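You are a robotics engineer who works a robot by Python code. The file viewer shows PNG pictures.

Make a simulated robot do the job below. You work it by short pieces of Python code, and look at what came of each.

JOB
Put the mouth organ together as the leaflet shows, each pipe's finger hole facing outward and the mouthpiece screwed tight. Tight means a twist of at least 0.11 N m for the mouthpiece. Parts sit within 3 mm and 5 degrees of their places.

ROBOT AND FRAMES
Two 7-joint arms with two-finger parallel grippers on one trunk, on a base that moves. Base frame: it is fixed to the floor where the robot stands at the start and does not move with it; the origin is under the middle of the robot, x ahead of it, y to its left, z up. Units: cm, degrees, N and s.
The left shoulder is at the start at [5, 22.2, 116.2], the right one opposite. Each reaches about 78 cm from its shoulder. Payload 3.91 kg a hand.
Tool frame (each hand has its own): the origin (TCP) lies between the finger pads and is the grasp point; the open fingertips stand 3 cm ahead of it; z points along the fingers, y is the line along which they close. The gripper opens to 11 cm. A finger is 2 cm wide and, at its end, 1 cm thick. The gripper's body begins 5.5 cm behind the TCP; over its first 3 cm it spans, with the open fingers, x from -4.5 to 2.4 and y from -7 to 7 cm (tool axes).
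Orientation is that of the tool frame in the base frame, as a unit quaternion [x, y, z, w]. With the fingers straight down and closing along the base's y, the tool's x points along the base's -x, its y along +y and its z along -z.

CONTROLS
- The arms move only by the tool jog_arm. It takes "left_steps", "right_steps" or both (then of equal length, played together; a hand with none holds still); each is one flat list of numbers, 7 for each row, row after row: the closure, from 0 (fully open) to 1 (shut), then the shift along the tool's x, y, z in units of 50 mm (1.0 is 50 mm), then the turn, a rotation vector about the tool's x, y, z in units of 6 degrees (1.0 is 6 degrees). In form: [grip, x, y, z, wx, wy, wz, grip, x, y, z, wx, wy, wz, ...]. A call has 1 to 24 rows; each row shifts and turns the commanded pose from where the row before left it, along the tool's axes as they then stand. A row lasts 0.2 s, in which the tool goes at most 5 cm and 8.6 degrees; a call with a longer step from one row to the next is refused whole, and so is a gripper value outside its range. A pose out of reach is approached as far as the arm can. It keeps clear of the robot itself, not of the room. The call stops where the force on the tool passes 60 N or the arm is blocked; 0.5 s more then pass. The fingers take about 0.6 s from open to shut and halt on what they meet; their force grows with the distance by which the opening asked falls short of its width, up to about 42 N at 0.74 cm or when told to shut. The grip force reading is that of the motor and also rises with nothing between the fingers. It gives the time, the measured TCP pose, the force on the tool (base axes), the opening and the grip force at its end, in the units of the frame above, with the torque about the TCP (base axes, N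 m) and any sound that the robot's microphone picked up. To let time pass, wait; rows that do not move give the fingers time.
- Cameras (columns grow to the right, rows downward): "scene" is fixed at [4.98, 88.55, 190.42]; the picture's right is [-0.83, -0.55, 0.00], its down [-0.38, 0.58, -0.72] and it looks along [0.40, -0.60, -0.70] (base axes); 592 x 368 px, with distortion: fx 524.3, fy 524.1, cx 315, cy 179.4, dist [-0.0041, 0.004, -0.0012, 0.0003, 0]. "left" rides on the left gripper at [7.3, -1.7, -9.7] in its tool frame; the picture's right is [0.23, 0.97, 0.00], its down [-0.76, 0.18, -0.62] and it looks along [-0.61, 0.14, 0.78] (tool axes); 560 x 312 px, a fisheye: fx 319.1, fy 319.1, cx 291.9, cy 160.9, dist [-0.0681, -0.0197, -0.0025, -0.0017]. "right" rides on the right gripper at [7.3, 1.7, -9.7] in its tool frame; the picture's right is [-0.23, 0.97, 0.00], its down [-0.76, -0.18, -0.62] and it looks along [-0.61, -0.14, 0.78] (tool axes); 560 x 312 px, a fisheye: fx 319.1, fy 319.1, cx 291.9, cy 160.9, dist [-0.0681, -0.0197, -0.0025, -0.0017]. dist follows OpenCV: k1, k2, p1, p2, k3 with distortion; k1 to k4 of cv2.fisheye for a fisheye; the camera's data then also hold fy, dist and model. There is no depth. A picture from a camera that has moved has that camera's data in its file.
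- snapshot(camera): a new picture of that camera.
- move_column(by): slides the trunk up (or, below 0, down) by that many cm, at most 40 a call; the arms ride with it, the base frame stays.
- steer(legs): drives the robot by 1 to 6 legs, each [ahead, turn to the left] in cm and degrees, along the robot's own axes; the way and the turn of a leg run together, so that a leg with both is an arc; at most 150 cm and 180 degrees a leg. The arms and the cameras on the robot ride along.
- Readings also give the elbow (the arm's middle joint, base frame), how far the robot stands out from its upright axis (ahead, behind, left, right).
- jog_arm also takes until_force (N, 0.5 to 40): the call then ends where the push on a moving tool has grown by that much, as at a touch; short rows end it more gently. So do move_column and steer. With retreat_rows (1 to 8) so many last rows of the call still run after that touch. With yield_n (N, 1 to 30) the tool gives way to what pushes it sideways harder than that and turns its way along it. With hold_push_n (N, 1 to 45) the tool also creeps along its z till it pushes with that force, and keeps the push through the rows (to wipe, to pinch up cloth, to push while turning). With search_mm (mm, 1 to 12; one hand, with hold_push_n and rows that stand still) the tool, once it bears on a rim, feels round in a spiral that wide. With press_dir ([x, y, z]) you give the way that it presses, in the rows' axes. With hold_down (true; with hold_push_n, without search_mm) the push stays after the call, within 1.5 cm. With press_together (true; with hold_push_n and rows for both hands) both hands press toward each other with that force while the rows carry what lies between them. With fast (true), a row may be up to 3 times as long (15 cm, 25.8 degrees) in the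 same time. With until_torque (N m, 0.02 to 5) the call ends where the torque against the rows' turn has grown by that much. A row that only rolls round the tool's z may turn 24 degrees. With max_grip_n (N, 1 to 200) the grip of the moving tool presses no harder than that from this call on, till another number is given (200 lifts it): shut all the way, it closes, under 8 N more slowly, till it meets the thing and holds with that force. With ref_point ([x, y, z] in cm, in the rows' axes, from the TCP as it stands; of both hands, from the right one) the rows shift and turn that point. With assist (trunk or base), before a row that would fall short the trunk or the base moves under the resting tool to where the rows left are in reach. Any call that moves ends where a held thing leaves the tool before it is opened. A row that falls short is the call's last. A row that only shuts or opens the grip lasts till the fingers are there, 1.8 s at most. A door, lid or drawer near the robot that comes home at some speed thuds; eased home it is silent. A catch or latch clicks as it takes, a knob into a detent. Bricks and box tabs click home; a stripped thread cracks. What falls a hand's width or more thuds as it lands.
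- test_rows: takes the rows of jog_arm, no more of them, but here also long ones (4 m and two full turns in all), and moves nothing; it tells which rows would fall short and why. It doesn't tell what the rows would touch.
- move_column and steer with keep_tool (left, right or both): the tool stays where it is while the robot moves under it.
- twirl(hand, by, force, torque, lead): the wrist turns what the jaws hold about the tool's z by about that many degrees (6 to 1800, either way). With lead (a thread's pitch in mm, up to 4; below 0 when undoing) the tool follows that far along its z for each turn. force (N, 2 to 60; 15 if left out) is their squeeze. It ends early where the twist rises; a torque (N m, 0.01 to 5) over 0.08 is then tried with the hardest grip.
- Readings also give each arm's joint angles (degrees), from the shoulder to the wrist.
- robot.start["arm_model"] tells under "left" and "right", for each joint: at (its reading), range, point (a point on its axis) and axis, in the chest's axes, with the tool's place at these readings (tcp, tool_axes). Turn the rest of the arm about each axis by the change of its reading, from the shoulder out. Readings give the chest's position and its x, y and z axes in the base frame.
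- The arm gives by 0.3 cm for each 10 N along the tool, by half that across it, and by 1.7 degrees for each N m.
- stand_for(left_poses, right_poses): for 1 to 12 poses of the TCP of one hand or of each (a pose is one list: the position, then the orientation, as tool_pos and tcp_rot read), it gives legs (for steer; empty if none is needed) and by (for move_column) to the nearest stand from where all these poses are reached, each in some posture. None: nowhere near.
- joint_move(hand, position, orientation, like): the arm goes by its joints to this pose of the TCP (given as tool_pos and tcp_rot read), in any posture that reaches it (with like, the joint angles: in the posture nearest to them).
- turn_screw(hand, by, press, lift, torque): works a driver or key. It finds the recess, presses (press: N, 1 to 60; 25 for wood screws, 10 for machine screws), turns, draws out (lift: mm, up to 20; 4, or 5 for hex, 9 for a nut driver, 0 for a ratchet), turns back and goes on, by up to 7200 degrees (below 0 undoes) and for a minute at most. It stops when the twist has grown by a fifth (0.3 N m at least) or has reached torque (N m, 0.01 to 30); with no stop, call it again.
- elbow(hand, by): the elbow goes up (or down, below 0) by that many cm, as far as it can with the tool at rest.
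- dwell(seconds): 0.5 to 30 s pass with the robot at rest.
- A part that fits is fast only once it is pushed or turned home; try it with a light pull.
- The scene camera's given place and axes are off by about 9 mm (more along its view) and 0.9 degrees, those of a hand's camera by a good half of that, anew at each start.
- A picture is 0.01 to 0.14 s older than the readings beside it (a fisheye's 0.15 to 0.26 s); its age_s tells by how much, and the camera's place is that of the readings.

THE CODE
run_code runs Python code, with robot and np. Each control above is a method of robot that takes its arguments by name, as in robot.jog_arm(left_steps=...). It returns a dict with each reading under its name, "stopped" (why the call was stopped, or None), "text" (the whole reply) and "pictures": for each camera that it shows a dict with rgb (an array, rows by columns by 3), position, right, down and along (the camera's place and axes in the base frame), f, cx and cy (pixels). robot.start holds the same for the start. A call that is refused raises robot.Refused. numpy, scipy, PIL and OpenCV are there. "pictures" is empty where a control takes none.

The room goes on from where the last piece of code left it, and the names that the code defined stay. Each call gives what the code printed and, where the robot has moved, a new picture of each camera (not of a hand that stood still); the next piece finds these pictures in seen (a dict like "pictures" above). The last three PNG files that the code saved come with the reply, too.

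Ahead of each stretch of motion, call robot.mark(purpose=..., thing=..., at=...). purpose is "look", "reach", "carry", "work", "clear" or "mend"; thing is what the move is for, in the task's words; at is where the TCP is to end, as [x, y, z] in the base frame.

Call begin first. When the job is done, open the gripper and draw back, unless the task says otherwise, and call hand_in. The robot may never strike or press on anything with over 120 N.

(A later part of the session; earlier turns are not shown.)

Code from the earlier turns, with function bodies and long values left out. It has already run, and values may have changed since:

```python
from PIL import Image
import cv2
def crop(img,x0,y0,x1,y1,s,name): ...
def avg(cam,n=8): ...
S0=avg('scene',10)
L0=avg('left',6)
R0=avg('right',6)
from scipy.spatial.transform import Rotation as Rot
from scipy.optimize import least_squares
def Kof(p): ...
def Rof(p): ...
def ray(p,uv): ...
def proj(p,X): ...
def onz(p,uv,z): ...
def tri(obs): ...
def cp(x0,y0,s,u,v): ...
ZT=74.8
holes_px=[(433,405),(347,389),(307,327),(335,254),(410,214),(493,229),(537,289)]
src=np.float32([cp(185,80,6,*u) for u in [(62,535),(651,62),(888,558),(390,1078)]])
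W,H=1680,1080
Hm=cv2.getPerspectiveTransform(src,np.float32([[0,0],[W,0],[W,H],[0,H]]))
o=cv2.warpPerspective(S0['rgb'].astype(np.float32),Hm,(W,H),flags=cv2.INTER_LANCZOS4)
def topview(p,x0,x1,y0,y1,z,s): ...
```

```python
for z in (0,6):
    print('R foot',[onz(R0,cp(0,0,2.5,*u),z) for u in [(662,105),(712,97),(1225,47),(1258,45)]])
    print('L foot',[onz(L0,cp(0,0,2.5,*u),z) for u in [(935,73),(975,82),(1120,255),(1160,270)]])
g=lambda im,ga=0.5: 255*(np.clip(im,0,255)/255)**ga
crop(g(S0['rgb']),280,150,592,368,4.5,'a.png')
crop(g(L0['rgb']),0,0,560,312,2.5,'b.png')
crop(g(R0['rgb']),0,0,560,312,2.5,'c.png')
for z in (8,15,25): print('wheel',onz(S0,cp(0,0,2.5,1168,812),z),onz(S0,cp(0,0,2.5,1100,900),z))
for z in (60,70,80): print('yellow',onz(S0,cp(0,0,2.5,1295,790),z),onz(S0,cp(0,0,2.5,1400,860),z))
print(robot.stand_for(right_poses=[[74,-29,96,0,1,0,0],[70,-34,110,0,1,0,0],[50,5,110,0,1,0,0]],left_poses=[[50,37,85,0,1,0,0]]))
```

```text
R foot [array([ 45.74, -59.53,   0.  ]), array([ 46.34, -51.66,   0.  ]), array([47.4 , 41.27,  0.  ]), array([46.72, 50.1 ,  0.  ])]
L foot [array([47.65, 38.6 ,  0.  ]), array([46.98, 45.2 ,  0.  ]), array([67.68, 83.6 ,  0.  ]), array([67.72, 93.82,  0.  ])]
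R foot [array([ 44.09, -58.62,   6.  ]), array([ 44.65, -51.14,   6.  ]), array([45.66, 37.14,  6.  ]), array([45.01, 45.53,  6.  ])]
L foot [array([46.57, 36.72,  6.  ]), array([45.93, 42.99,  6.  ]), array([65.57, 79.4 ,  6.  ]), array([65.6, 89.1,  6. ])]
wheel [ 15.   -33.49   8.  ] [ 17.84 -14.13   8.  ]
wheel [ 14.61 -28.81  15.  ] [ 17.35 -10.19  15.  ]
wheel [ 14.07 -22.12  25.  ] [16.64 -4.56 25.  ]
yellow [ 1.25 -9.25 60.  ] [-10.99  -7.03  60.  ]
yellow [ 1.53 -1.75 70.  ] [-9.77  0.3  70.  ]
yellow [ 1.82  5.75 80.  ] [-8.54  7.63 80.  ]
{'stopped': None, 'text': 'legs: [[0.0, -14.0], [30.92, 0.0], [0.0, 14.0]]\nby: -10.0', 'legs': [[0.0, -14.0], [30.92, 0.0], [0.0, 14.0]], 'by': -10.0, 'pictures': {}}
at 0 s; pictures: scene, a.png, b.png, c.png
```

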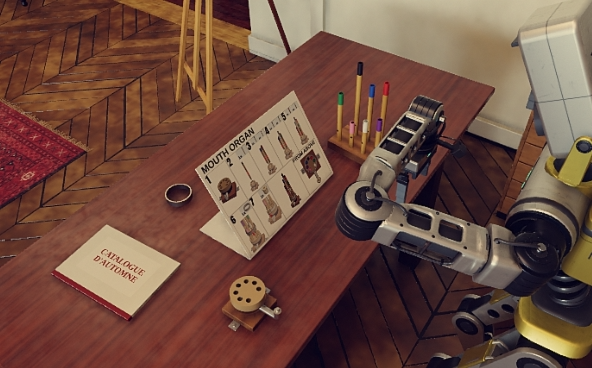

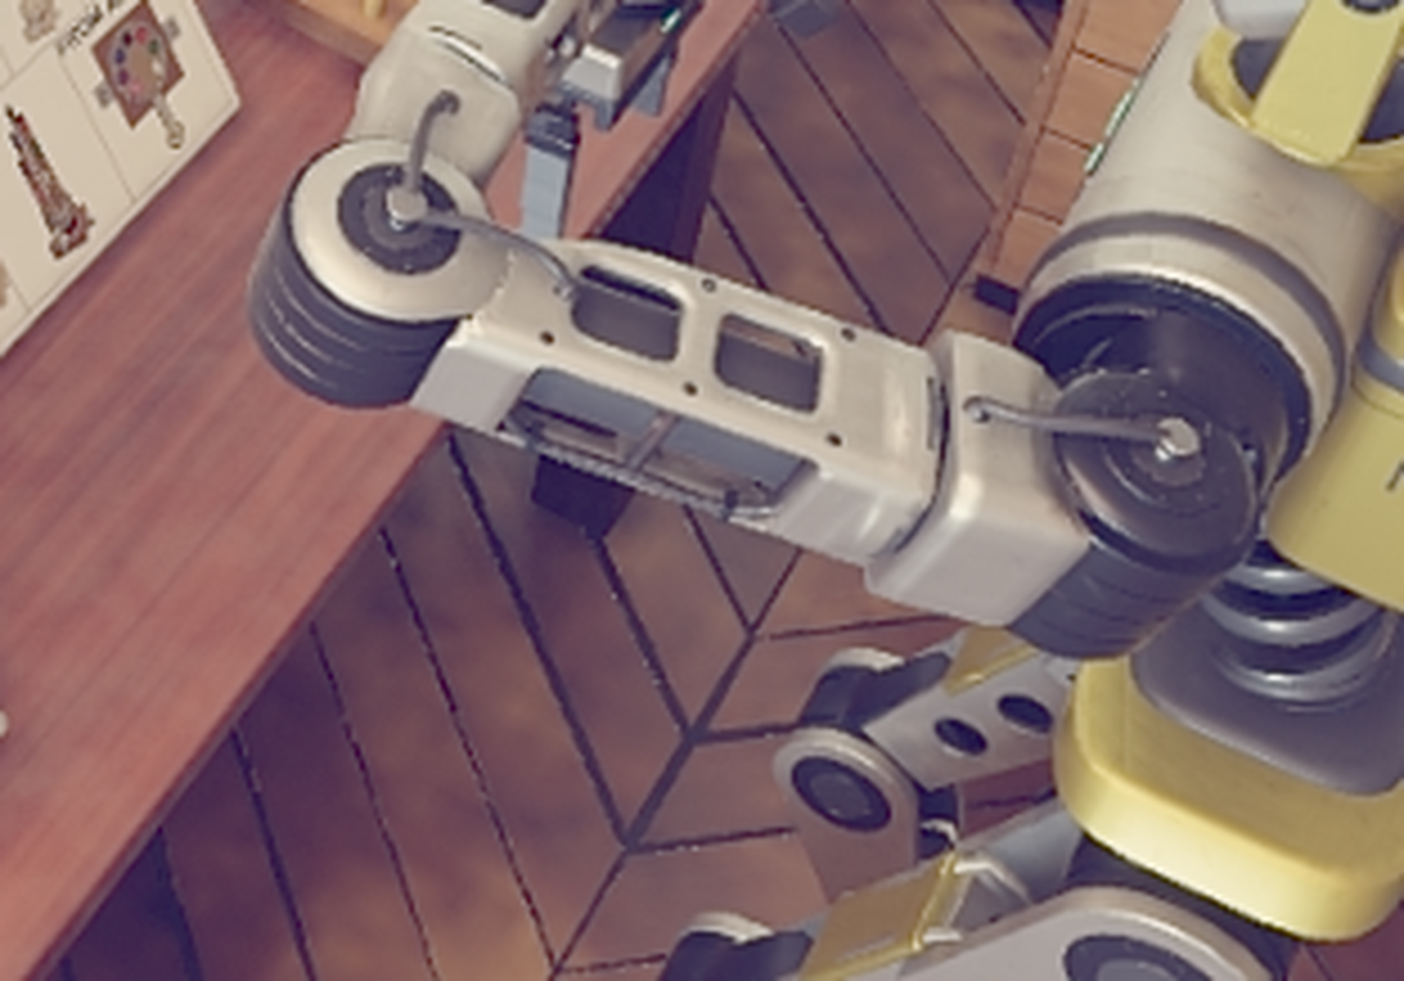

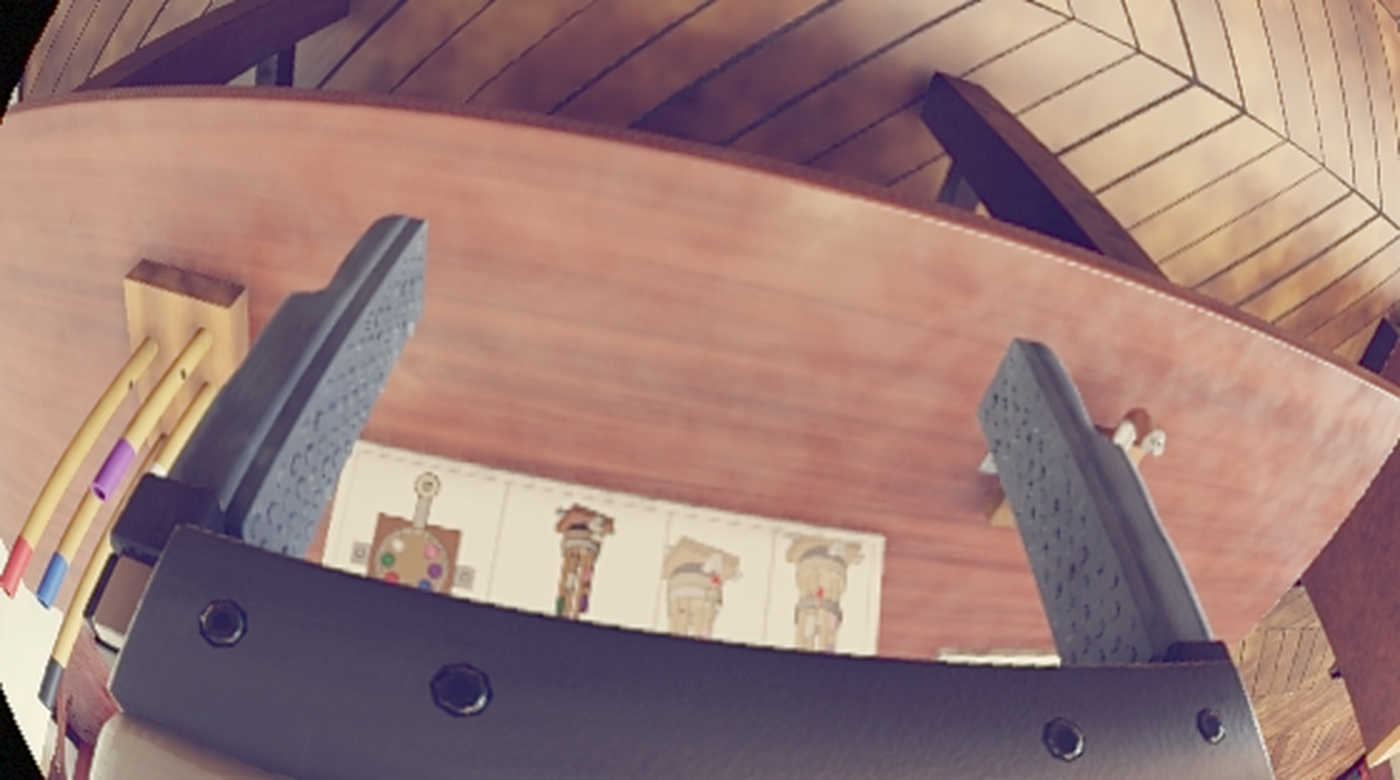

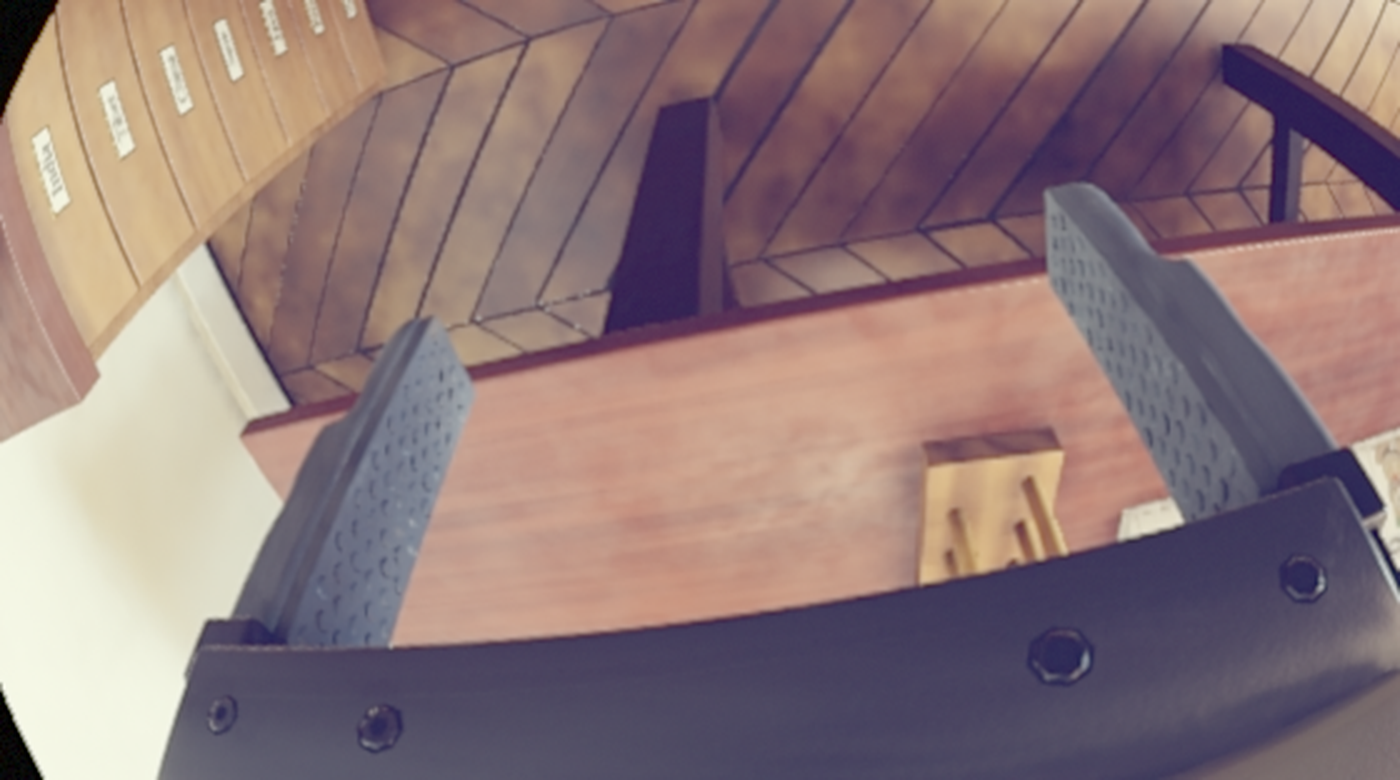

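```python
AM=robot.start['arm_model']
def fk(h,q,full=False):
    m=AM[h]; R=np.eye(3); t=np.zeros(3); pts=[]
    for i in range(7):
        p=np.array(m['point'][i]); a=np.array(m['axis'][i]); a=a/np.linalg.norm(a)
        pts.append(R@p+t)
        Ri=Rot.from_rotvec(a*np.radians(q[i]-m['at'][i])).as_matrix()
        t=t+R@(p-Ri@p); R=R@Ri
    T=R@np.array(m['tcp'])+t; A=R@np.array(m['tool_axes']).T
    return (T,A,np.array(pts)) if full else (T,A)
def ik(h,pos,R,q0,chest,head=0,w=0.02):
    C=Rot.from_euler('z',head,degrees=True).as_matrix()
    pos=C.T@(np.array(pos)-chest); R=C.T@R
    rg=np.array(AM[h]['range']); q0=np.clip(q0,rg[:,0]+1,rg[:,1]-1)
    def f(q):
        T,A=fk(h,q)
        return np.r_[T-pos,np.degrees(Rot.from_matrix(A@R.T).as_rotvec())*.5,(q-q0)*w*.1,((q-rg.mean(1))/(rg[:,1]-rg[:,0])*2)**5*.1]
    s=least_squares(f,q0,bounds=(rg[:,0],rg[:,1]))
    return s.x,np.abs(s.fun[:6]).max(),C@fk(h,s.x,True)[2][3]+chest
def side(phi,t):
    p,t=np.radians([phi,t])
    z=np.array([np.cos(p)*np.cos(t),np.sin(p)*np.cos(t),-np.sin(t)])
    x=np.array([np.cos(p)*np.sin(t),np.sin(p)*np.sin(t),np.cos(t)])
    return np.c_[x,np.cross(z,x),z]
def down(ax): return side(ax,90)   # ax: azimuth of tool x (camera side)
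ST=dict(robot.start)
def upd(r):
    for k,v in r.items():
        if k not in('pictures',): ST[k]=v
    return r
def pose(h): return np.array(ST[h+'_tool_pos'],float),Rot.from_quat(ST[h+'_tcp_rot']).as_matrix()
chest=np.array([18,0,121.])
q=np.array(ST['left_joint angles'])
from scipy.spatial.transform import Slerp
def simpath(h,q,p0,R0_,p1,R1,n=8):
    sl=Slerp([0,1],Rot.from_matrix([R0_,R1])); e=0
    for s in np.linspace(0,1,n+1)[1:]:
        q,er,el=ik(h,np.array(p0)*(1-s)+np.array(p1)*s,sl(s).as_matrix(),q,chest); e=max(e,er)
    return q,e,el
seq=[([52,4,111],down(180)),([52,16,95],side(-60,15)),([60,38,88],side(-60,15)),([57,40,88],side(-22,15)),([55,38,88],side(22,15)),([57,33,88],side(22,15)),([60,33,88],side(60,15))]
for a,b in zip(seq[:-1],seq[1:]):
    q,e,el=simpath('left',q,*a,*b); print(b[0],q,round(e,2),el)
q=np.array(ST['right_joint angles'])
seq=[([38,-43,115],down(180)),([70,-34,107],down(130)),([66,-30,123],down(120)),([52,12,117],down(30)),([74,-29,98],down(110)),([52,12,108],down(210))]
for a,b in zip(seq[:-1],seq[1:]):
    q,e,el=simpath('right',q,*a,*b); print(b[0],q,round(e,2),el)
```

```text
[52, 16, 95] [  -2.06   74.37  -39.56  125.21  -10.3    12.82 -122.69] 0.0 [ 24.21  50.54 111.71]
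[60, 38, 88] [   8.6    65.13  -33.86   68.54  -19.27   63.33 -116.53] 0.0 [ 26.67  48.75 107.87]
[57, 40, 88] [ -37.23   55.81    7.21   99.11   -5.87   20.21 -126.23] 0.0 [ 14.59  46.98 106.65]
[55, 38, 88] [ -32.3    13.97    9.92  119.32  -38.1   -24.25 -121.86] 0.0 [ 9.28 29.74 95.6 ]
[57, 33, 88] [ -27.68   14.85   -1.19  119.32  -48.65  -33.7  -114.88] 0.0 [11.4  29.81 94.58]
[60, 33, 88] [  -4.65    1.51  -10.94  102.29  -71.38  -73.94 -102.51] 0.0 [22.55 22.63 91.17]
[70, -34, 107] [-54.76 138.83  38.45  75.7  122.88 -73.52  67.67] 0.0 [ 42.87 -40.88 133.13]
[66, -30, 123] [-42.53 138.32  53.69  76.5  122.72 -97.08  85.68] 0.0 [ 39.62 -40.81 137.38]
[52, 12, 117] [-29.64 147.    43.8  119.8  162.7  -44.92 172.  ] 16.98 [ 36.97 -37.27 142.64]
[74, -29, 98] [-66.   147.    37.19  72.29 124.61 -60.58  91.03] 13.8 [ 47.05 -37.42 129.97]
[52, 12, 108] [-66.   147.    79.99 123.96 107.33 -64.19  58.24] 14.51 [ 46.92 -36.78 131.28]
at 0 s; pictures: none, as the robot has not moved
```

```python
for q0 in ([100,50,-70,80,-70,90,-90],[100,50,-70,80,110,-90,90]):
  for p,a in [([70,-34,107],180),([66,-30,123],180),([74,-29,98],180),([52,12,117],180),([52,12,100],180)]:
    q,e,el=ik('right',p,down(a),np.array(q0,float),chest); print(p,a,q,round(e,2),el)
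  print()
def rows_from(p0,R0_,pts):
    out=[]; p=np.array(p0,float); R=R0_
    for (pp,RR,gg) in pts:
        d=R.T@(np.array(pp)-p)/5.0
        w=np.degrees(Rot.from_matrix(R.T@RR).as_rotvec())/6.0
        out+= [float(np.clip(gg,0,1))]+[float(x) for x in d]+[float(x) for x in w]
        p=np.array(pp,float); R=RR
    return out
p,R=pose('right')
print(robot.test_rows(right_steps=rows_from(p,R,[([35,-38,112],down(180),0),([52,-34,107],down(180),0),([34,12,112],down(210),0),([34,12,112],down(120),0),([34,12,112],down(30),0)]))['text'])
```

```text
[70, -34, 107] 180 [  95.87   51.14  -89.66   75.66  -87.64   95.67 -155.37] 0.0 [ 43.12 -44.15 123.08]
[66, -30, 123] 180 [ 117.88   46.74  -92.98   76.46  -74.92  111.16 -147.97] 0.0 [ 42.37 -42.53 131.13]
[74, -29, 98] 180 [  86.37   39.36  -91.58   64.76  -90.89   85.29 -154.54] 0.0 [ 47.23 -39.55 119.4 ]
[52, 12, 117] 180 [112.65  -7.05 -84.89  80.48 -68.11  95.62 -90.38] 0.0 [ 49.97 -16.59 132.45]
[52, 12, 100] 180 [ 91.06  -6.67 -94.72  88.05 -88.78  85.2  -85.38] 0.0 [ 52.33 -16.78 121.38]

[70, -34, 107] 180 [ 95.89  51.14 -89.71  75.68  92.38 -95.63  24.66] 0.0 [ 43.12 -44.14 123.08]
[66, -30, 123] 180 [ 118.14   46.73  -93.42   76.48  105.3  -110.95   32.01] 0.0 [ 42.33 -42.53 131.2 ]
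[74, -29, 98] 180 [ 86.22  39.36 -91.33  64.78  88.94 -85.38  25.49] 0.0 [ 47.23 -39.55 119.35]
[52, 12, 117] 180 [112.33  -7.08 -84.55  80.51 111.53 -95.9   89.78] 0.0 [ 50.03 -16.58 132.3 ]
[52, 12, 100] 180 [ 90.93  -6.66 -94.62  88.07  91.09 -85.3   94.65] 0.0 [ 52.33 -16.79 121.31]

right hand would fall short: row 3, 4, 5 (row 3: joint 1, 2 at its end (1 is at the shoulder); short by 25.8 cm and 16.0 degrees; the last pose is in reach with the trunk moved by -20.0 cm; with assist the robot looks for a place from which the rows are in reach)
at 0 s; pictures: scene
```

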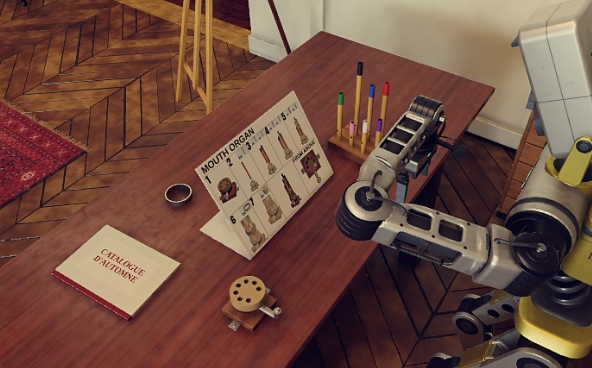

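```python
VIEWS=[]
def grab(cam,n=5,tag=''):
    p=avg(cam,n); p['cam']=cam; p['tag']=tag
    p['lpose']=pose('left'); p['rpose']=pose('right'); p['lw']=ST['left_grip_width']; p['rw']=ST['right_grip_width']
    VIEWS.append(p); p['id']=len(VIEWS)-1
    return p
for p,c in ((S0,'scene'),(L0,'left'),(R0,'right')):
    p.update(cam=c,tag='start',lpose=pose('left'),rpose=pose('right'),lw=11,rw=11,id=len(VIEWS)); VIEWS.append(p)
robot.mark(purpose='reach',thing='black pipe',at=[37.7,-43,116.3])
r=upd(robot.steer(legs=[[18,0]])); print(r['text'])
if not r['stopped']:
    L1=grab('left');R1=grab('right');S1=grab('scene')
    r=upd(robot.move_column(by=6)); print(r['text'])
    L2=grab('left');R2=grab('right');S2=grab('scene')
    crop(L1['rgb'],0,0,560,312,2.5,'a.png');crop(L2['rgb'],0,0,560,312,2.5,'b.png');crop(R2['rgb'],0,0,560,312,2.5,'c.png')
```

```text
time: 1.8
left_tool_pos: [51.88, 3.73, 106.43]
left_tcp_rot: [0.001, 1.0, 0.0, 0.0]
left_ft_force: [0.2, 0.3, 0.2]
left_ft_torque: [0.0, 0.04, -0.01]
left_grip_width: 11.0
left_grip_force: 0.0
left_joint angles: [103.6, 24.0, -85.7, 113.3, -74.6, 94.0, -89.6]
left_elbow: [50.28, 32.43, 122.79]
right_tool_pos: [37.7, -43.03, 110.35]
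right_tcp_rot: [0.001, 1.0, 0.001, 0.0]
right_ft_force: [0.7, -0.3, 1.0]
right_ft_torque: [-0.01, -0.03, -0.01]
right_grip_width: 10.99
right_grip_force: 0.1
right_joint angles: [64.4, 123.6, -44.6, 129.1, 116.0, -98.6, 13.1]
right_elbow: [9.59, -48.07, 124.03]
trunk travel left (down, up): [-40.4, 7.9]
robot x, y, heading: [17.64, -0.24, -0.1]
stands out: [39.3, 29.3, 38.0, 54.4]
chest position: [17.88, -0.06, 116.18]
chest axes: [[1.0, -0.0017, -0.0004], [0.0017, 1.0, 0.0], [0.0004, 0.0, 1.0]]
time: 3.0
left_tool_pos: [51.8, 3.76, 112.32]
left_tcp_rot: [0.0, 1.0, 0.0, 0.0]
left_ft_force: [0.5, -0.8, 0.0]
left_ft_torque: [0.02, 0.05, 0.02]
left_grip_width: 11.0
left_grip_force: 0.2
left_joint angles: [103.6, 24.0, -85.7, 113.3, -74.7, 94.0, -89.6]
left_elbow: [49.97, 32.33, 128.95]
right_tool_pos: [37.7, -43.09, 116.19]
right_tcp_rot: [0.001, 1.0, 0.001, 0.0]
right_ft_force: [-0.5, -0.6, -1.1]
right_ft_torque: [-0.02, 0.06, 0.01]
right_grip_width: 10.99
right_grip_force: 0.0
right_joint angles: [64.2, 123.7, -44.7, 129.1, 116.0, -98.4, 13.1]
right_elbow: [9.8, -47.66, 130.21]
trunk travel left (down, up): [-46.4, 1.9]
robot x, y, heading: [18.1, 0.23, 0.0]
stands out: [39.2, 29.3, 38.0, 54.3]
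chest position: [17.89, 0.02, 122.17]
chest axes: [[1.0, -0.0017, -0.0001], [0.0017, 1.0, 0.0], [0.0001, 0.0, 1.0]]
at 3 s; pictures: scene, right, left, a.png, b.png, c.png
```

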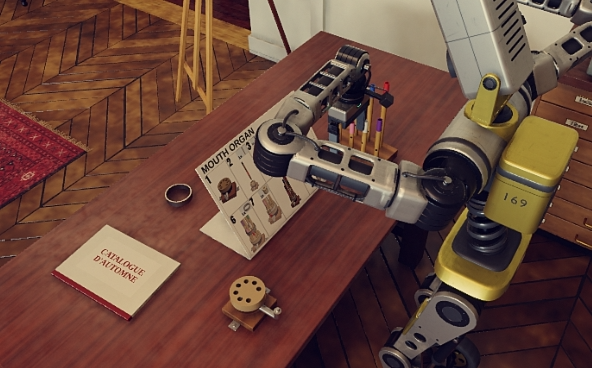

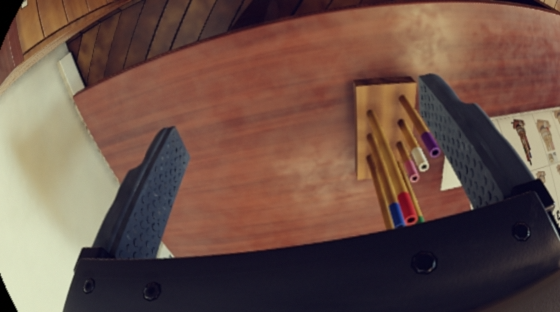

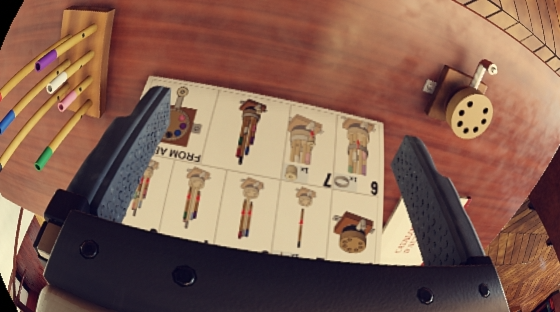

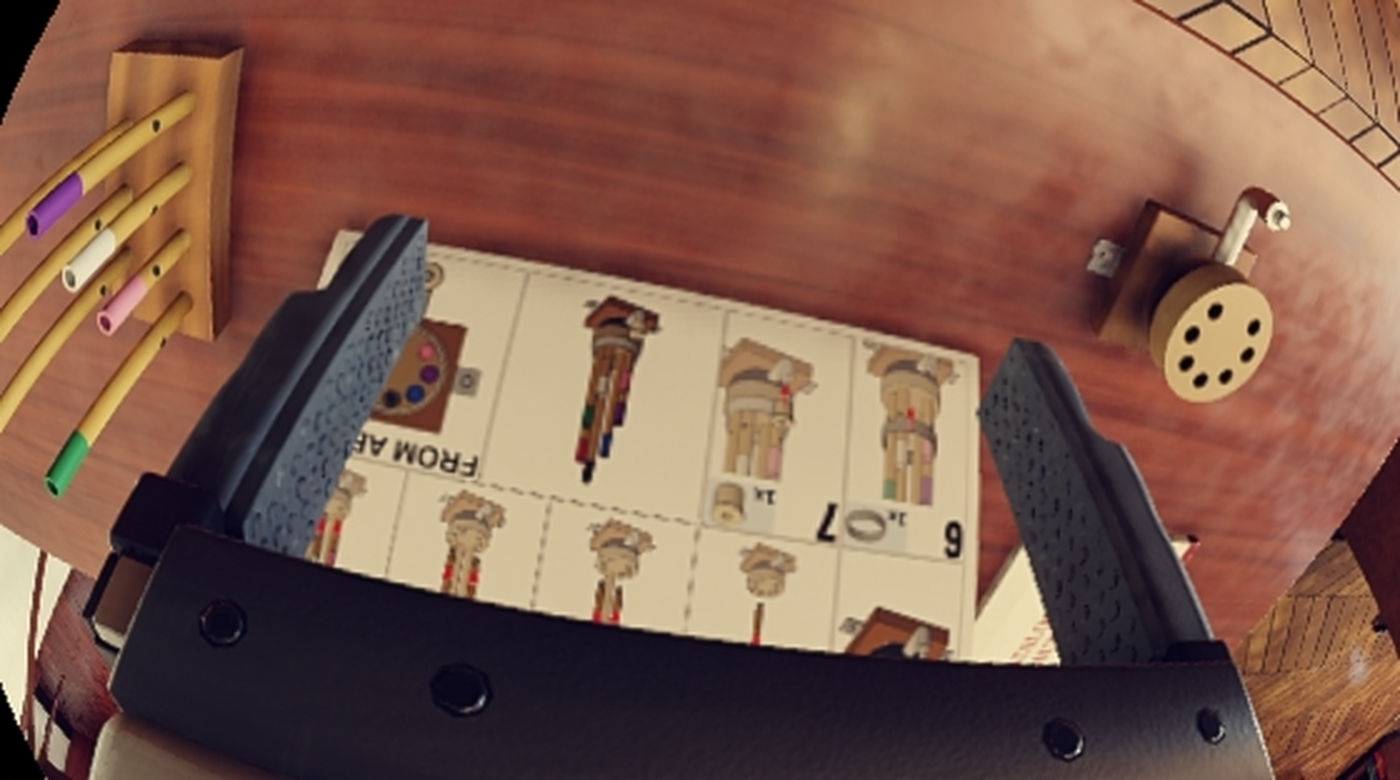

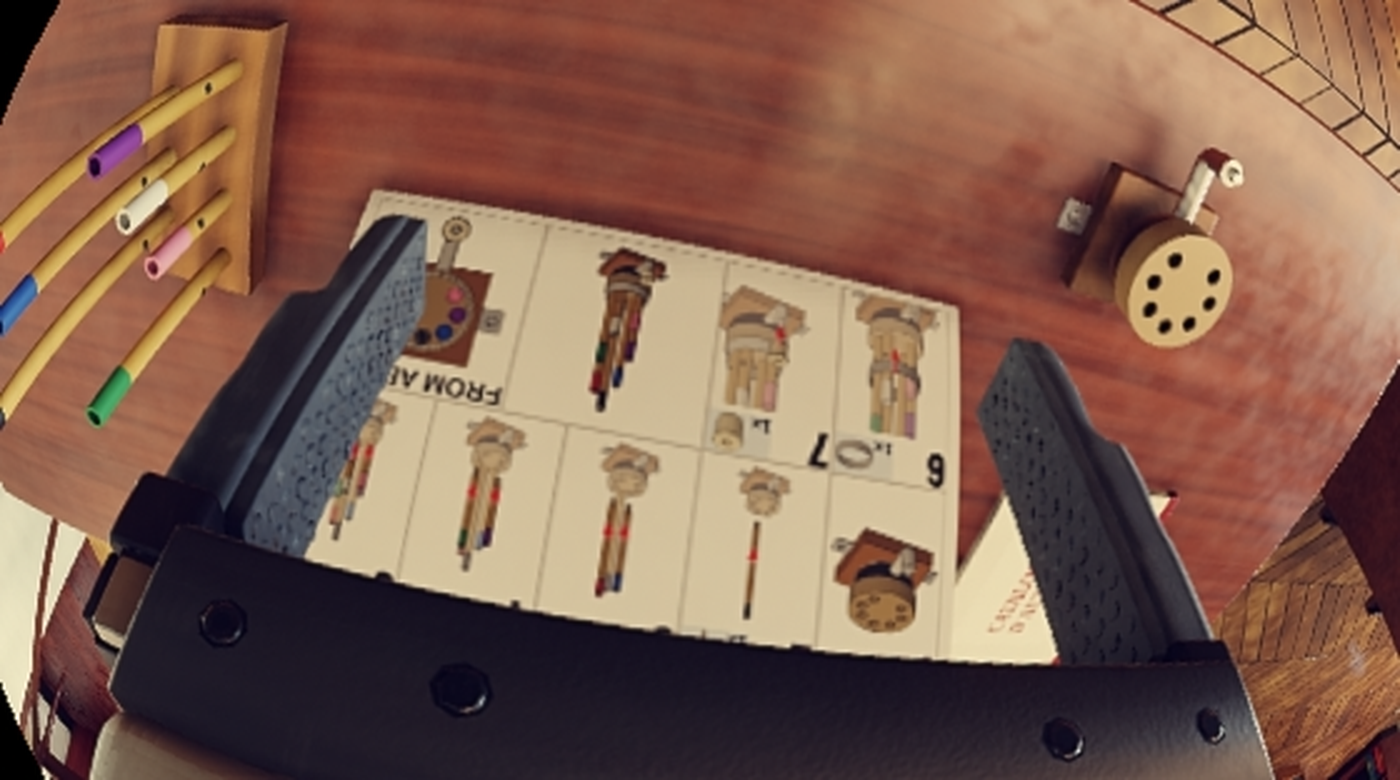

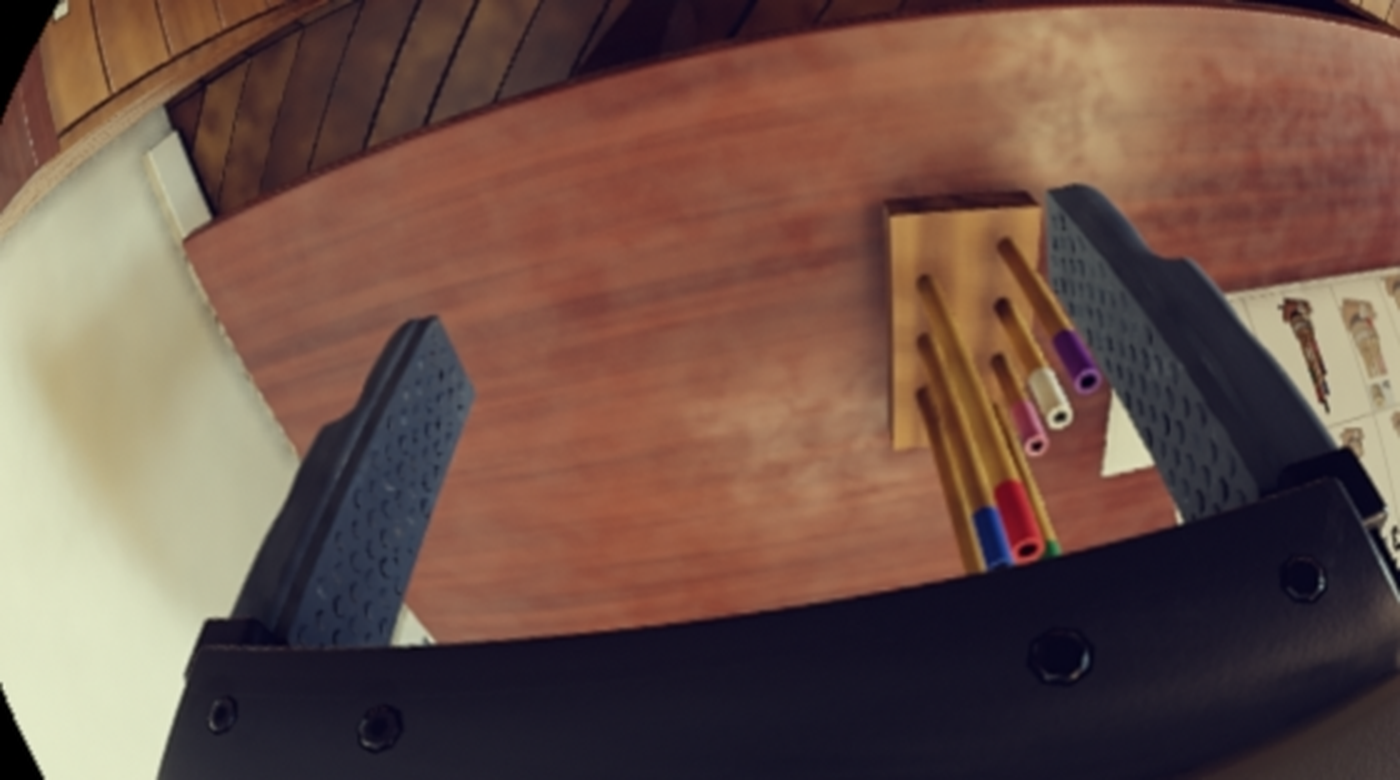

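```python
def virt(p,target,fov_cm,size=(900,900),up=(0,0,1),interp=cv2.INTER_CUBIC):
    a=np.array(target,float)-p['position']; D=np.linalg.norm(a); a/=D
    r=np.cross(a,up); r/=np.linalg.norm(r); d=np.cross(a,r)
    W,H=size; f=W*D/fov_cm
    u,v=np.meshgrid(np.arange(W)-W/2,np.arange(H)-H/2)
    X=p['position']+a*f+u[...,None]*r+v[...,None]*d
    uv=proj(p,X.reshape(-1,3)).astype(np.float32)
    im=cv2.remap(p['rgb'].astype(np.float32),uv[:,0].reshape(H,W),uv[:,1].reshape(H,W),interp)
    return dict(rgb=np.clip(im,0,255),position=p['position'],right=r,down=d,along=a,f=f,fy=f,cx=W/2,cy=H/2,dist=np.zeros(5),model='radial')
def save(im,n): Image.fromarray(np.clip(im,0,255).astype(np.uint8)).save(n)
save(np.vstack([virt(p,[72,10,81],32,(1500,700))['rgb'] for p in (L1,L2)]),'a.png')
save(np.hstack([virt(p,[66,-30,86],26,(800,900))['rgb'] for p in (L1,L2)]),'b.png')
save(np.hstack([virt(p,[57,37,79],20,(800,700))['rgb'] for p in (L1,L2)]),'c.png')
for p in (L0,L1,L2): 
    T,A=p['lpose']; print(A.T@(p['position']-T), (A.T@Rof(p)).round(4).tolist())
for p in (R0,R1,R2): 
    T,A=p['rpose']; print(A.T@(p['position']-T), (A.T@Rof(p)).round(4).tolist())
```

```text
[ 7.22 -1.77 -9.98] [[0.2268, -0.7613, -0.6074], [0.9739, 0.1788, 0.1394], [0.0025, -0.6232, 0.782]]
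[ 7.35 -1.73 -9.76] [[0.2269, -0.7631, -0.6051], [0.9739, 0.1769, 0.1421], [-0.0014, -0.6215, 0.7834]]
[ 7.25 -1.82 -9.83] [[0.2267, -0.763, -0.6053], [0.974, 0.1778, 0.1407], [0.0002, -0.6215, 0.7835]]
[ 7.16  1.72 -9.88] [[-0.2271, -0.7609, -0.6078], [0.9739, -0.1788, -0.1401], [-0.0021, -0.6237, 0.7816]]
[ 7.28  1.65 -9.67] [[-0.2262, -0.7608, -0.6082], [0.9741, -0.1772, -0.1405], [-0.0009, -0.6243, 0.7812]]
[ 7.25  1.69 -9.73] [[-0.2284, -0.7614, -0.6067], [0.9736, -0.178, -0.1431], [0.0009, -0.6233, 0.782]]
at 3 s; pictures: a.png, b.png, c.png
```

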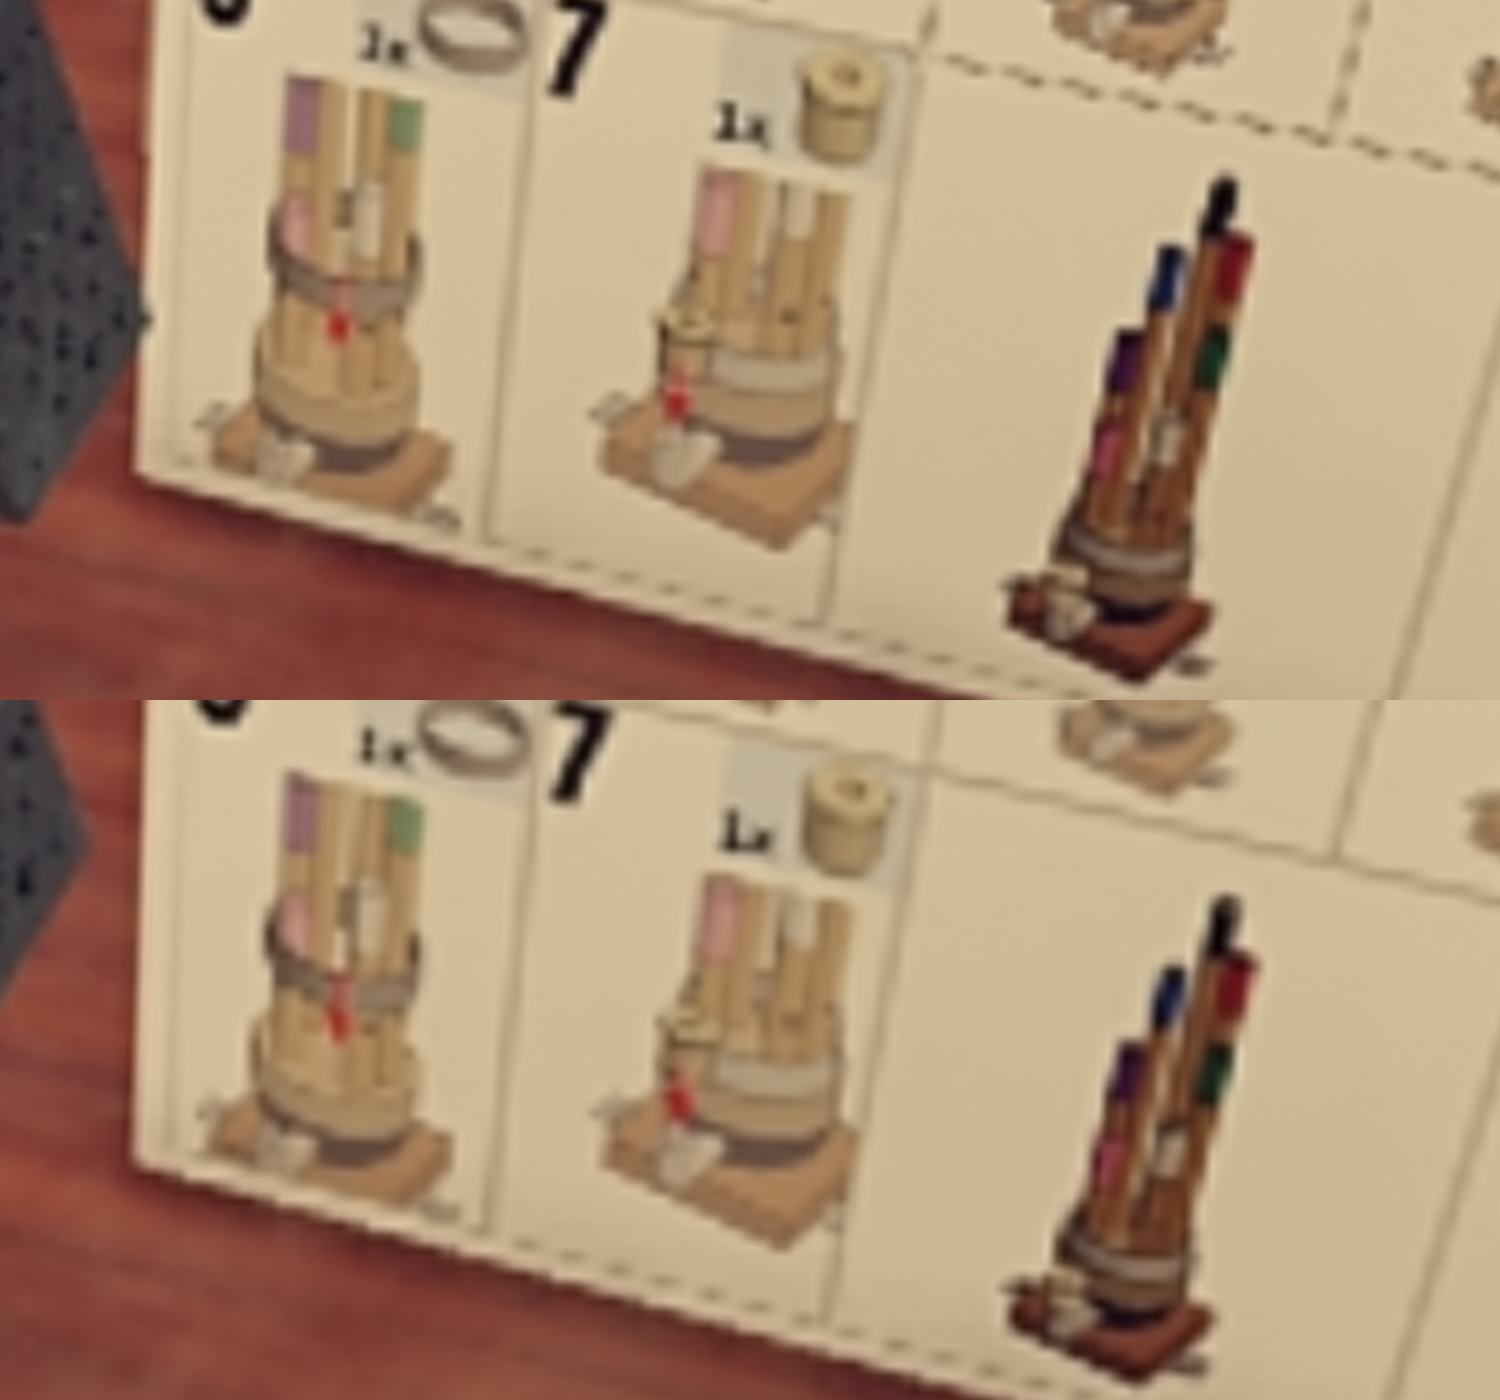

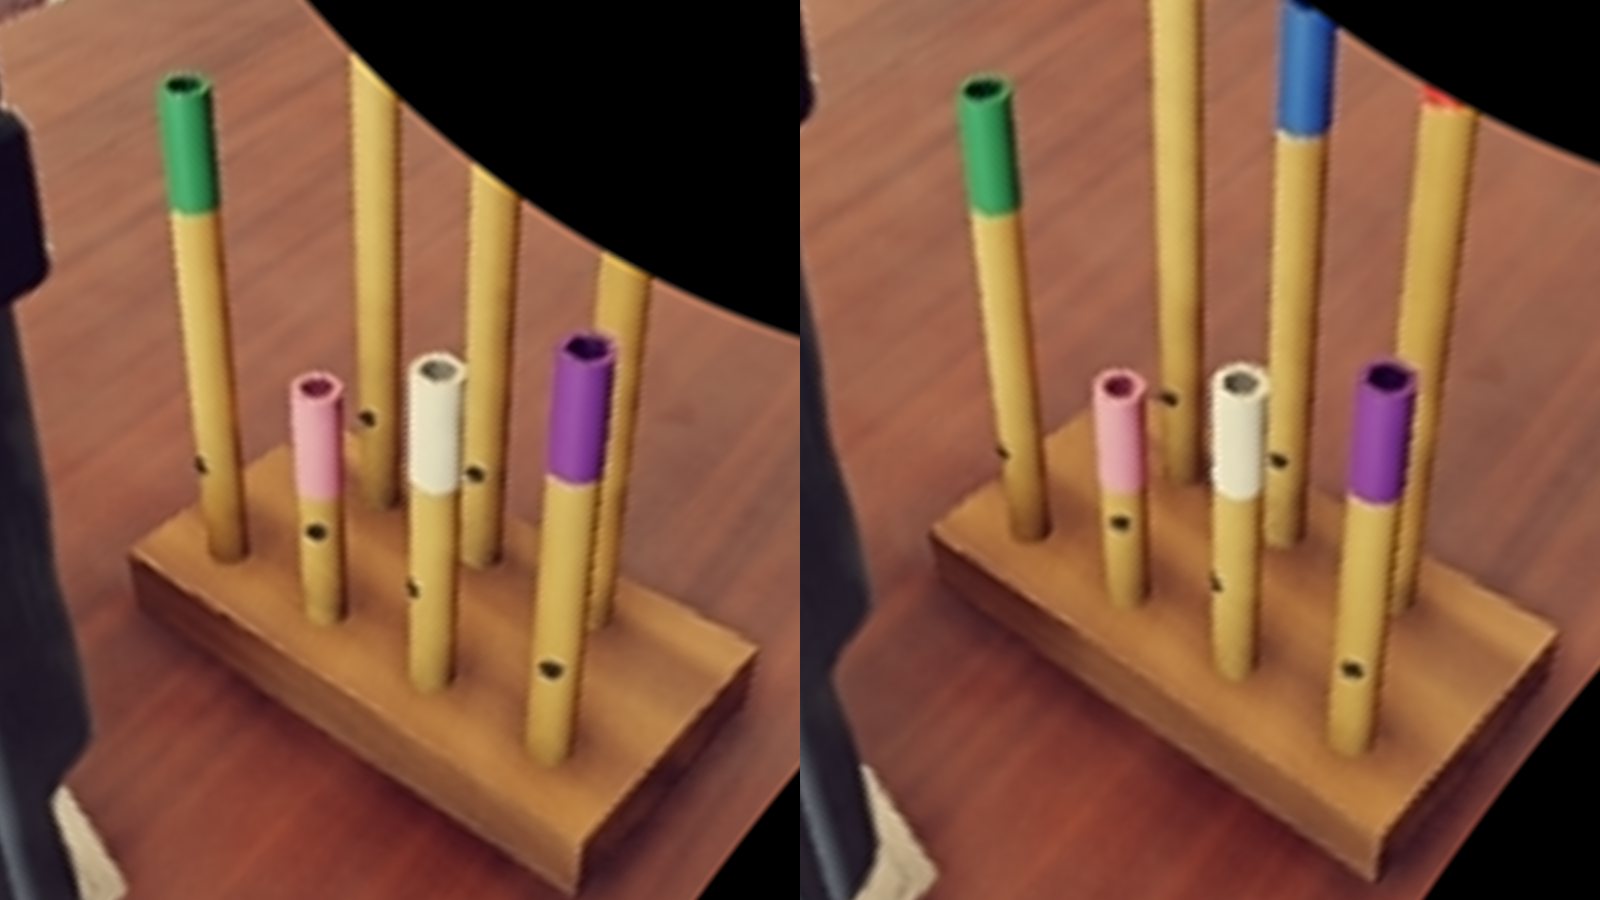

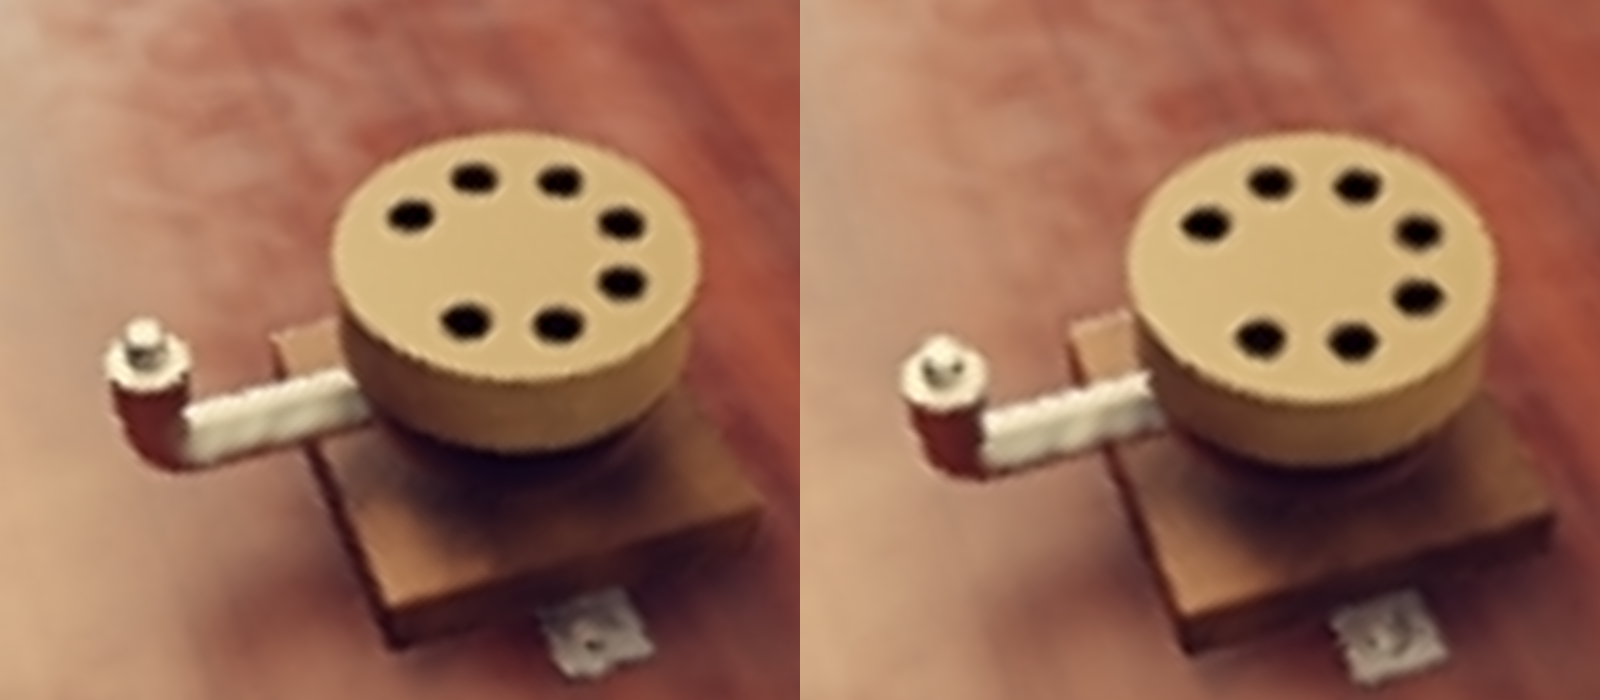

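```python
from scipy.interpolate import CubicSpline, PchipInterpolator
chest=np.array(ST['chest position'])
q0=np.array(ST['right_joint angles'])
tp=[66,-37,116]
q1,e,el=ik('right',tp,down(300),np.array([110,55,-88,80,100,-105,-95.]),chest); print(q1,e,el)
for s in np.linspace(0,1,8):
    T,A=fk('right',q0*(1-s)+q1*s); print(T+chest,A[:,2])
def G(w): return float(np.clip(1-w/11.0,0,1))
GR={'left':0.0,'right':0.0}
def dense(h,wps,blend=3.0,start=None):
    """wps: list of (pos,R,grip or None); gives densely sampled, corner-rounded path"""
    p,R=start if start is not None else pose(h); g=GR[h]
    Ps=[p];Qs=[Rot.from_matrix(R).as_quat()];Gs=[g]
    for (pp,RR,gg) in wps:
        pp=np.array(pp,float); RR=R if RR is None else RR; gg=g if gg is None else gg
        L=max(np.linalg.norm(pp-p),np.degrees(Rot.from_matrix(R.T@RR).magnitude())*0.55,0.1)
        n=int(np.ceil(L/0.1)); sl=Slerp([0,1],Rot.from_matrix([R,RR])); ss=np.linspace(0,1,n+1)[1:]
        for s,qq in zip(ss,sl(ss).as_quat()):
            Ps.append(p*(1-s)+pp*s); Qs.append(qq if qq@Qs[-1]>0 else -qq); Gs.append(g*(1-s)+gg*s)
        p,R,g=pp,RR,gg
    D=np.c_[np.array(Ps),np.array(Qs),np.array(Gs)]
    k=min(int(blend/0.1),len(D)-1)
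    if k>0 and len(wps)>1:
        E=np.vstack([2*D[0]-D[k:0:-1],D,2*D[-1]-D[-2:-k-2:-1]])
        w=np.hanning(2*k+3)[1:-1]; w/=w.sum()
        D=np.array([np.convolve(E[:,i],w,'valid') for i in range(8)]).T
    return D
def ease(n):
    v=np.minimum(np.minimum(np.arange(n)+1,n-np.arange(n))/2.5,1.0); return np.cumsum(v)/v.sum()
def nrows(D,v):
    L=(len(D)-1)*0.1; n=1
    while L*np.diff(np.r_[0,ease(n)]).max()>v: n+=1
    return n
def sample(D,n):
    out=[]
    for s in ease(n):
        x=s*(len(D)-1); i=min(int(x),len(D)-2); d=D[i]+(D[i+1]-D[i])*(x-i)
        out.append((d[:3],Rot.from_quat(d[3:7]).as_matrix(),d[7]))
    return out
def brief(r,hs=('left','right')):
    print('t',r.get('time'),'stopped:',r['stopped'],'| sound:',[l for l in r['text'].split('\n') if 'sound' in l.lower() or 'heard' in l.lower() or 'short' in l.lower()])
    for h in hs:
        print(' ',h,r[h+'_tool_pos'],'F',r[h+'_ft_force'],'T',r[h+'_ft_torque'],'w',r[h+'_grip_width'],r[h+'_grip_force'],'q',r[h+'_joint angles'])
def go(left=None,right=None,v=4.0,blend=3.0,test=False,hold=0,quiet=False,**kw):
    W={h:w for h,w in (('left',left),('right',right)) if w}
    Ds={h:dense(h,w,blend) for h,w in W.items()}
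    n=max(nrows(D,v) for D in Ds.values())
    pts={h:sample(D,n) for h,D in Ds.items()}
    for h in pts: pts[h]+= [pts[h][-1]]*hold
    n+=hold
    if test:
        idx=np.unique(np.linspace(0,n-1,min(n,24)).round().astype(int))
        print(n,'rows;',robot.test_rows(**{h+'_steps':rows_from(*pose(h),[pts[h][i] for i in idx]) for h in W})['text']); return
    nch=int(np.ceil(n/24)); cs=int(np.ceil(n/nch))
    for i in range(0,n,cs):
        r=upd(robot.jog_arm(**{h+'_steps':rows_from(*pose(h),pts[h][i:i+cs]) for h in W},**kw))
        for h in W: GR[h]=float(np.clip(pts[h][min(i+cs,n)-1][2],0,1))
        if r['stopped']: break
    if not quiet or r['stopped']:
        brief(r,W.keys())
        for h in W:
            p,R=pose(h); print('   err',h,p-pts[h][-1][0],np.degrees(Rot.from_matrix(R@pts[h][-1][1].T).as_rotvec()))
    return r
PH=-60; TL=15; HX=np.array([52.,8.])
RL=side(PH,TL)
wait=np.r_[HX,93.5]-RL[:,2]*9
print(wait)
go(left=[(wait,RL,G(5))],test=True)
sl=Slerp([0,1],Rot.from_matrix([pose('left')[1],RL]))
for s in (.25,.5,.75): print(sl(s).as_matrix()@np.array([-.61,.14,.78]), sl(s).as_matrix()[:,2])
```

```text
[ 111.63   57.41  -97.58   80.3    99.69 -102.47  -96.83] 0.00023130696857600529 [ 39.44 -46.21 128.45]
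[ 37.73 -43.07 116.22] [-0.  0. -1.]
[ 41.57 -43.65 114.91] [ 0.04  0.11 -0.99]
[ 45.76 -43.56 113.69] [ 0.05  0.19 -0.98]
[ 50.12 -42.81 112.79] [ 0.04  0.24 -0.97]
[ 54.48 -41.53 112.42] [ 0.02  0.24 -0.97]
[ 58.66 -39.96 112.72] [-0.    0.2  -0.98]
[ 62.53 -38.38 113.86] [-0.01  0.12 -0.99]
[ 66. -37. 116.] [ 0.  0. -1.]
[47.65 15.53 95.83]
20 rows; every row is in reach
[ 0.39  0.07 -0.92] [-0.11 -0.36 -0.93]
[ 0.22 -0.11 -0.97] [-0.05 -0.68 -0.73]
[ 0.13 -0.36 -0.92] [ 0.18 -0.86 -0.48]
at 3 s; pictures: scene
```

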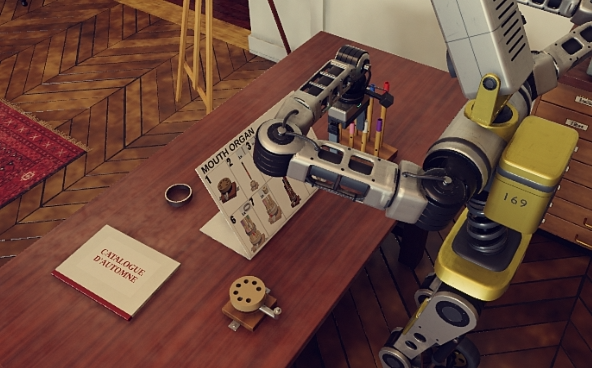

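```python
robot.mark(purpose='reach',thing='black pipe',at=wait.tolist())
r=go(left=[([50,14,104],side(250,84),0)])
L3=grab('left')
if not r['stopped']:
    r=go(left=[(wait,RL,G(5))])
    L4=grab('left'); S4=grab('scene')
    robot.mark(purpose='reach',thing='black pipe',at=[70,-34,107])
    r=upd(robot.joint_move(hand='right',position=tp,orientation=Rot.from_matrix(down(300)).as_quat().tolist(),like=q1.tolist())); brief(r)
    R4=grab('right'); S5=grab('scene'); L5=grab('left')
    crop(L3['rgb'],0,0,560,312,2.5,'a.png');crop(L5['rgb'],0,0,560,312,2.5,'b.png');crop(R4['rgb'],0,0,560,312,2.5,'c.png')
```

```text
t 6.0 stopped: None | sound: []
  left [50.08, 14.03, 104.21] F [-0.4, 0.0, -0.5] T [0.01, 0.02, -0.01] w 11.0 0.1 q [96.5, 50.4, -95.0, 129.7, -83.6, 82.0, -30.9]
   err left [0.08 0.03 0.21] [-0.23  0.14  0.18]
t 10.0 stopped: None | sound: []
  left [47.75, 15.59, 95.61] F [0.3, -0.6, -0.4] T [-0.02, -0.01, 0.0] w 4.91 0.0 q [-5.6, 80.0, -45.6, 130.3, 28.2, 13.8, -165.5]
   err left [ 0.1   0.06 -0.22] [-0.02 -0.24 -0.29]
t 13.3 stopped: None | sound: []
  left [47.75, 15.59, 95.62] F [0.5, 0.0, 0.2] T [-0.02, 0.0, 0.0] w 4.91 0.0 q [-5.7, 80.0, -45.5, 130.3, 28.0, 13.8, -165.3]
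  right [66.0, -37.05, 115.99] F [-0.3, -0.2, 0.1] T [-0.03, 0.02, 0.03] w 10.99 0.0 q [108.4, 57.3, -92.9, 79.9, 97.8, -104.2, -96.8]
at 13 s; pictures: scene, right, left, a.png, b.png, c.png
```

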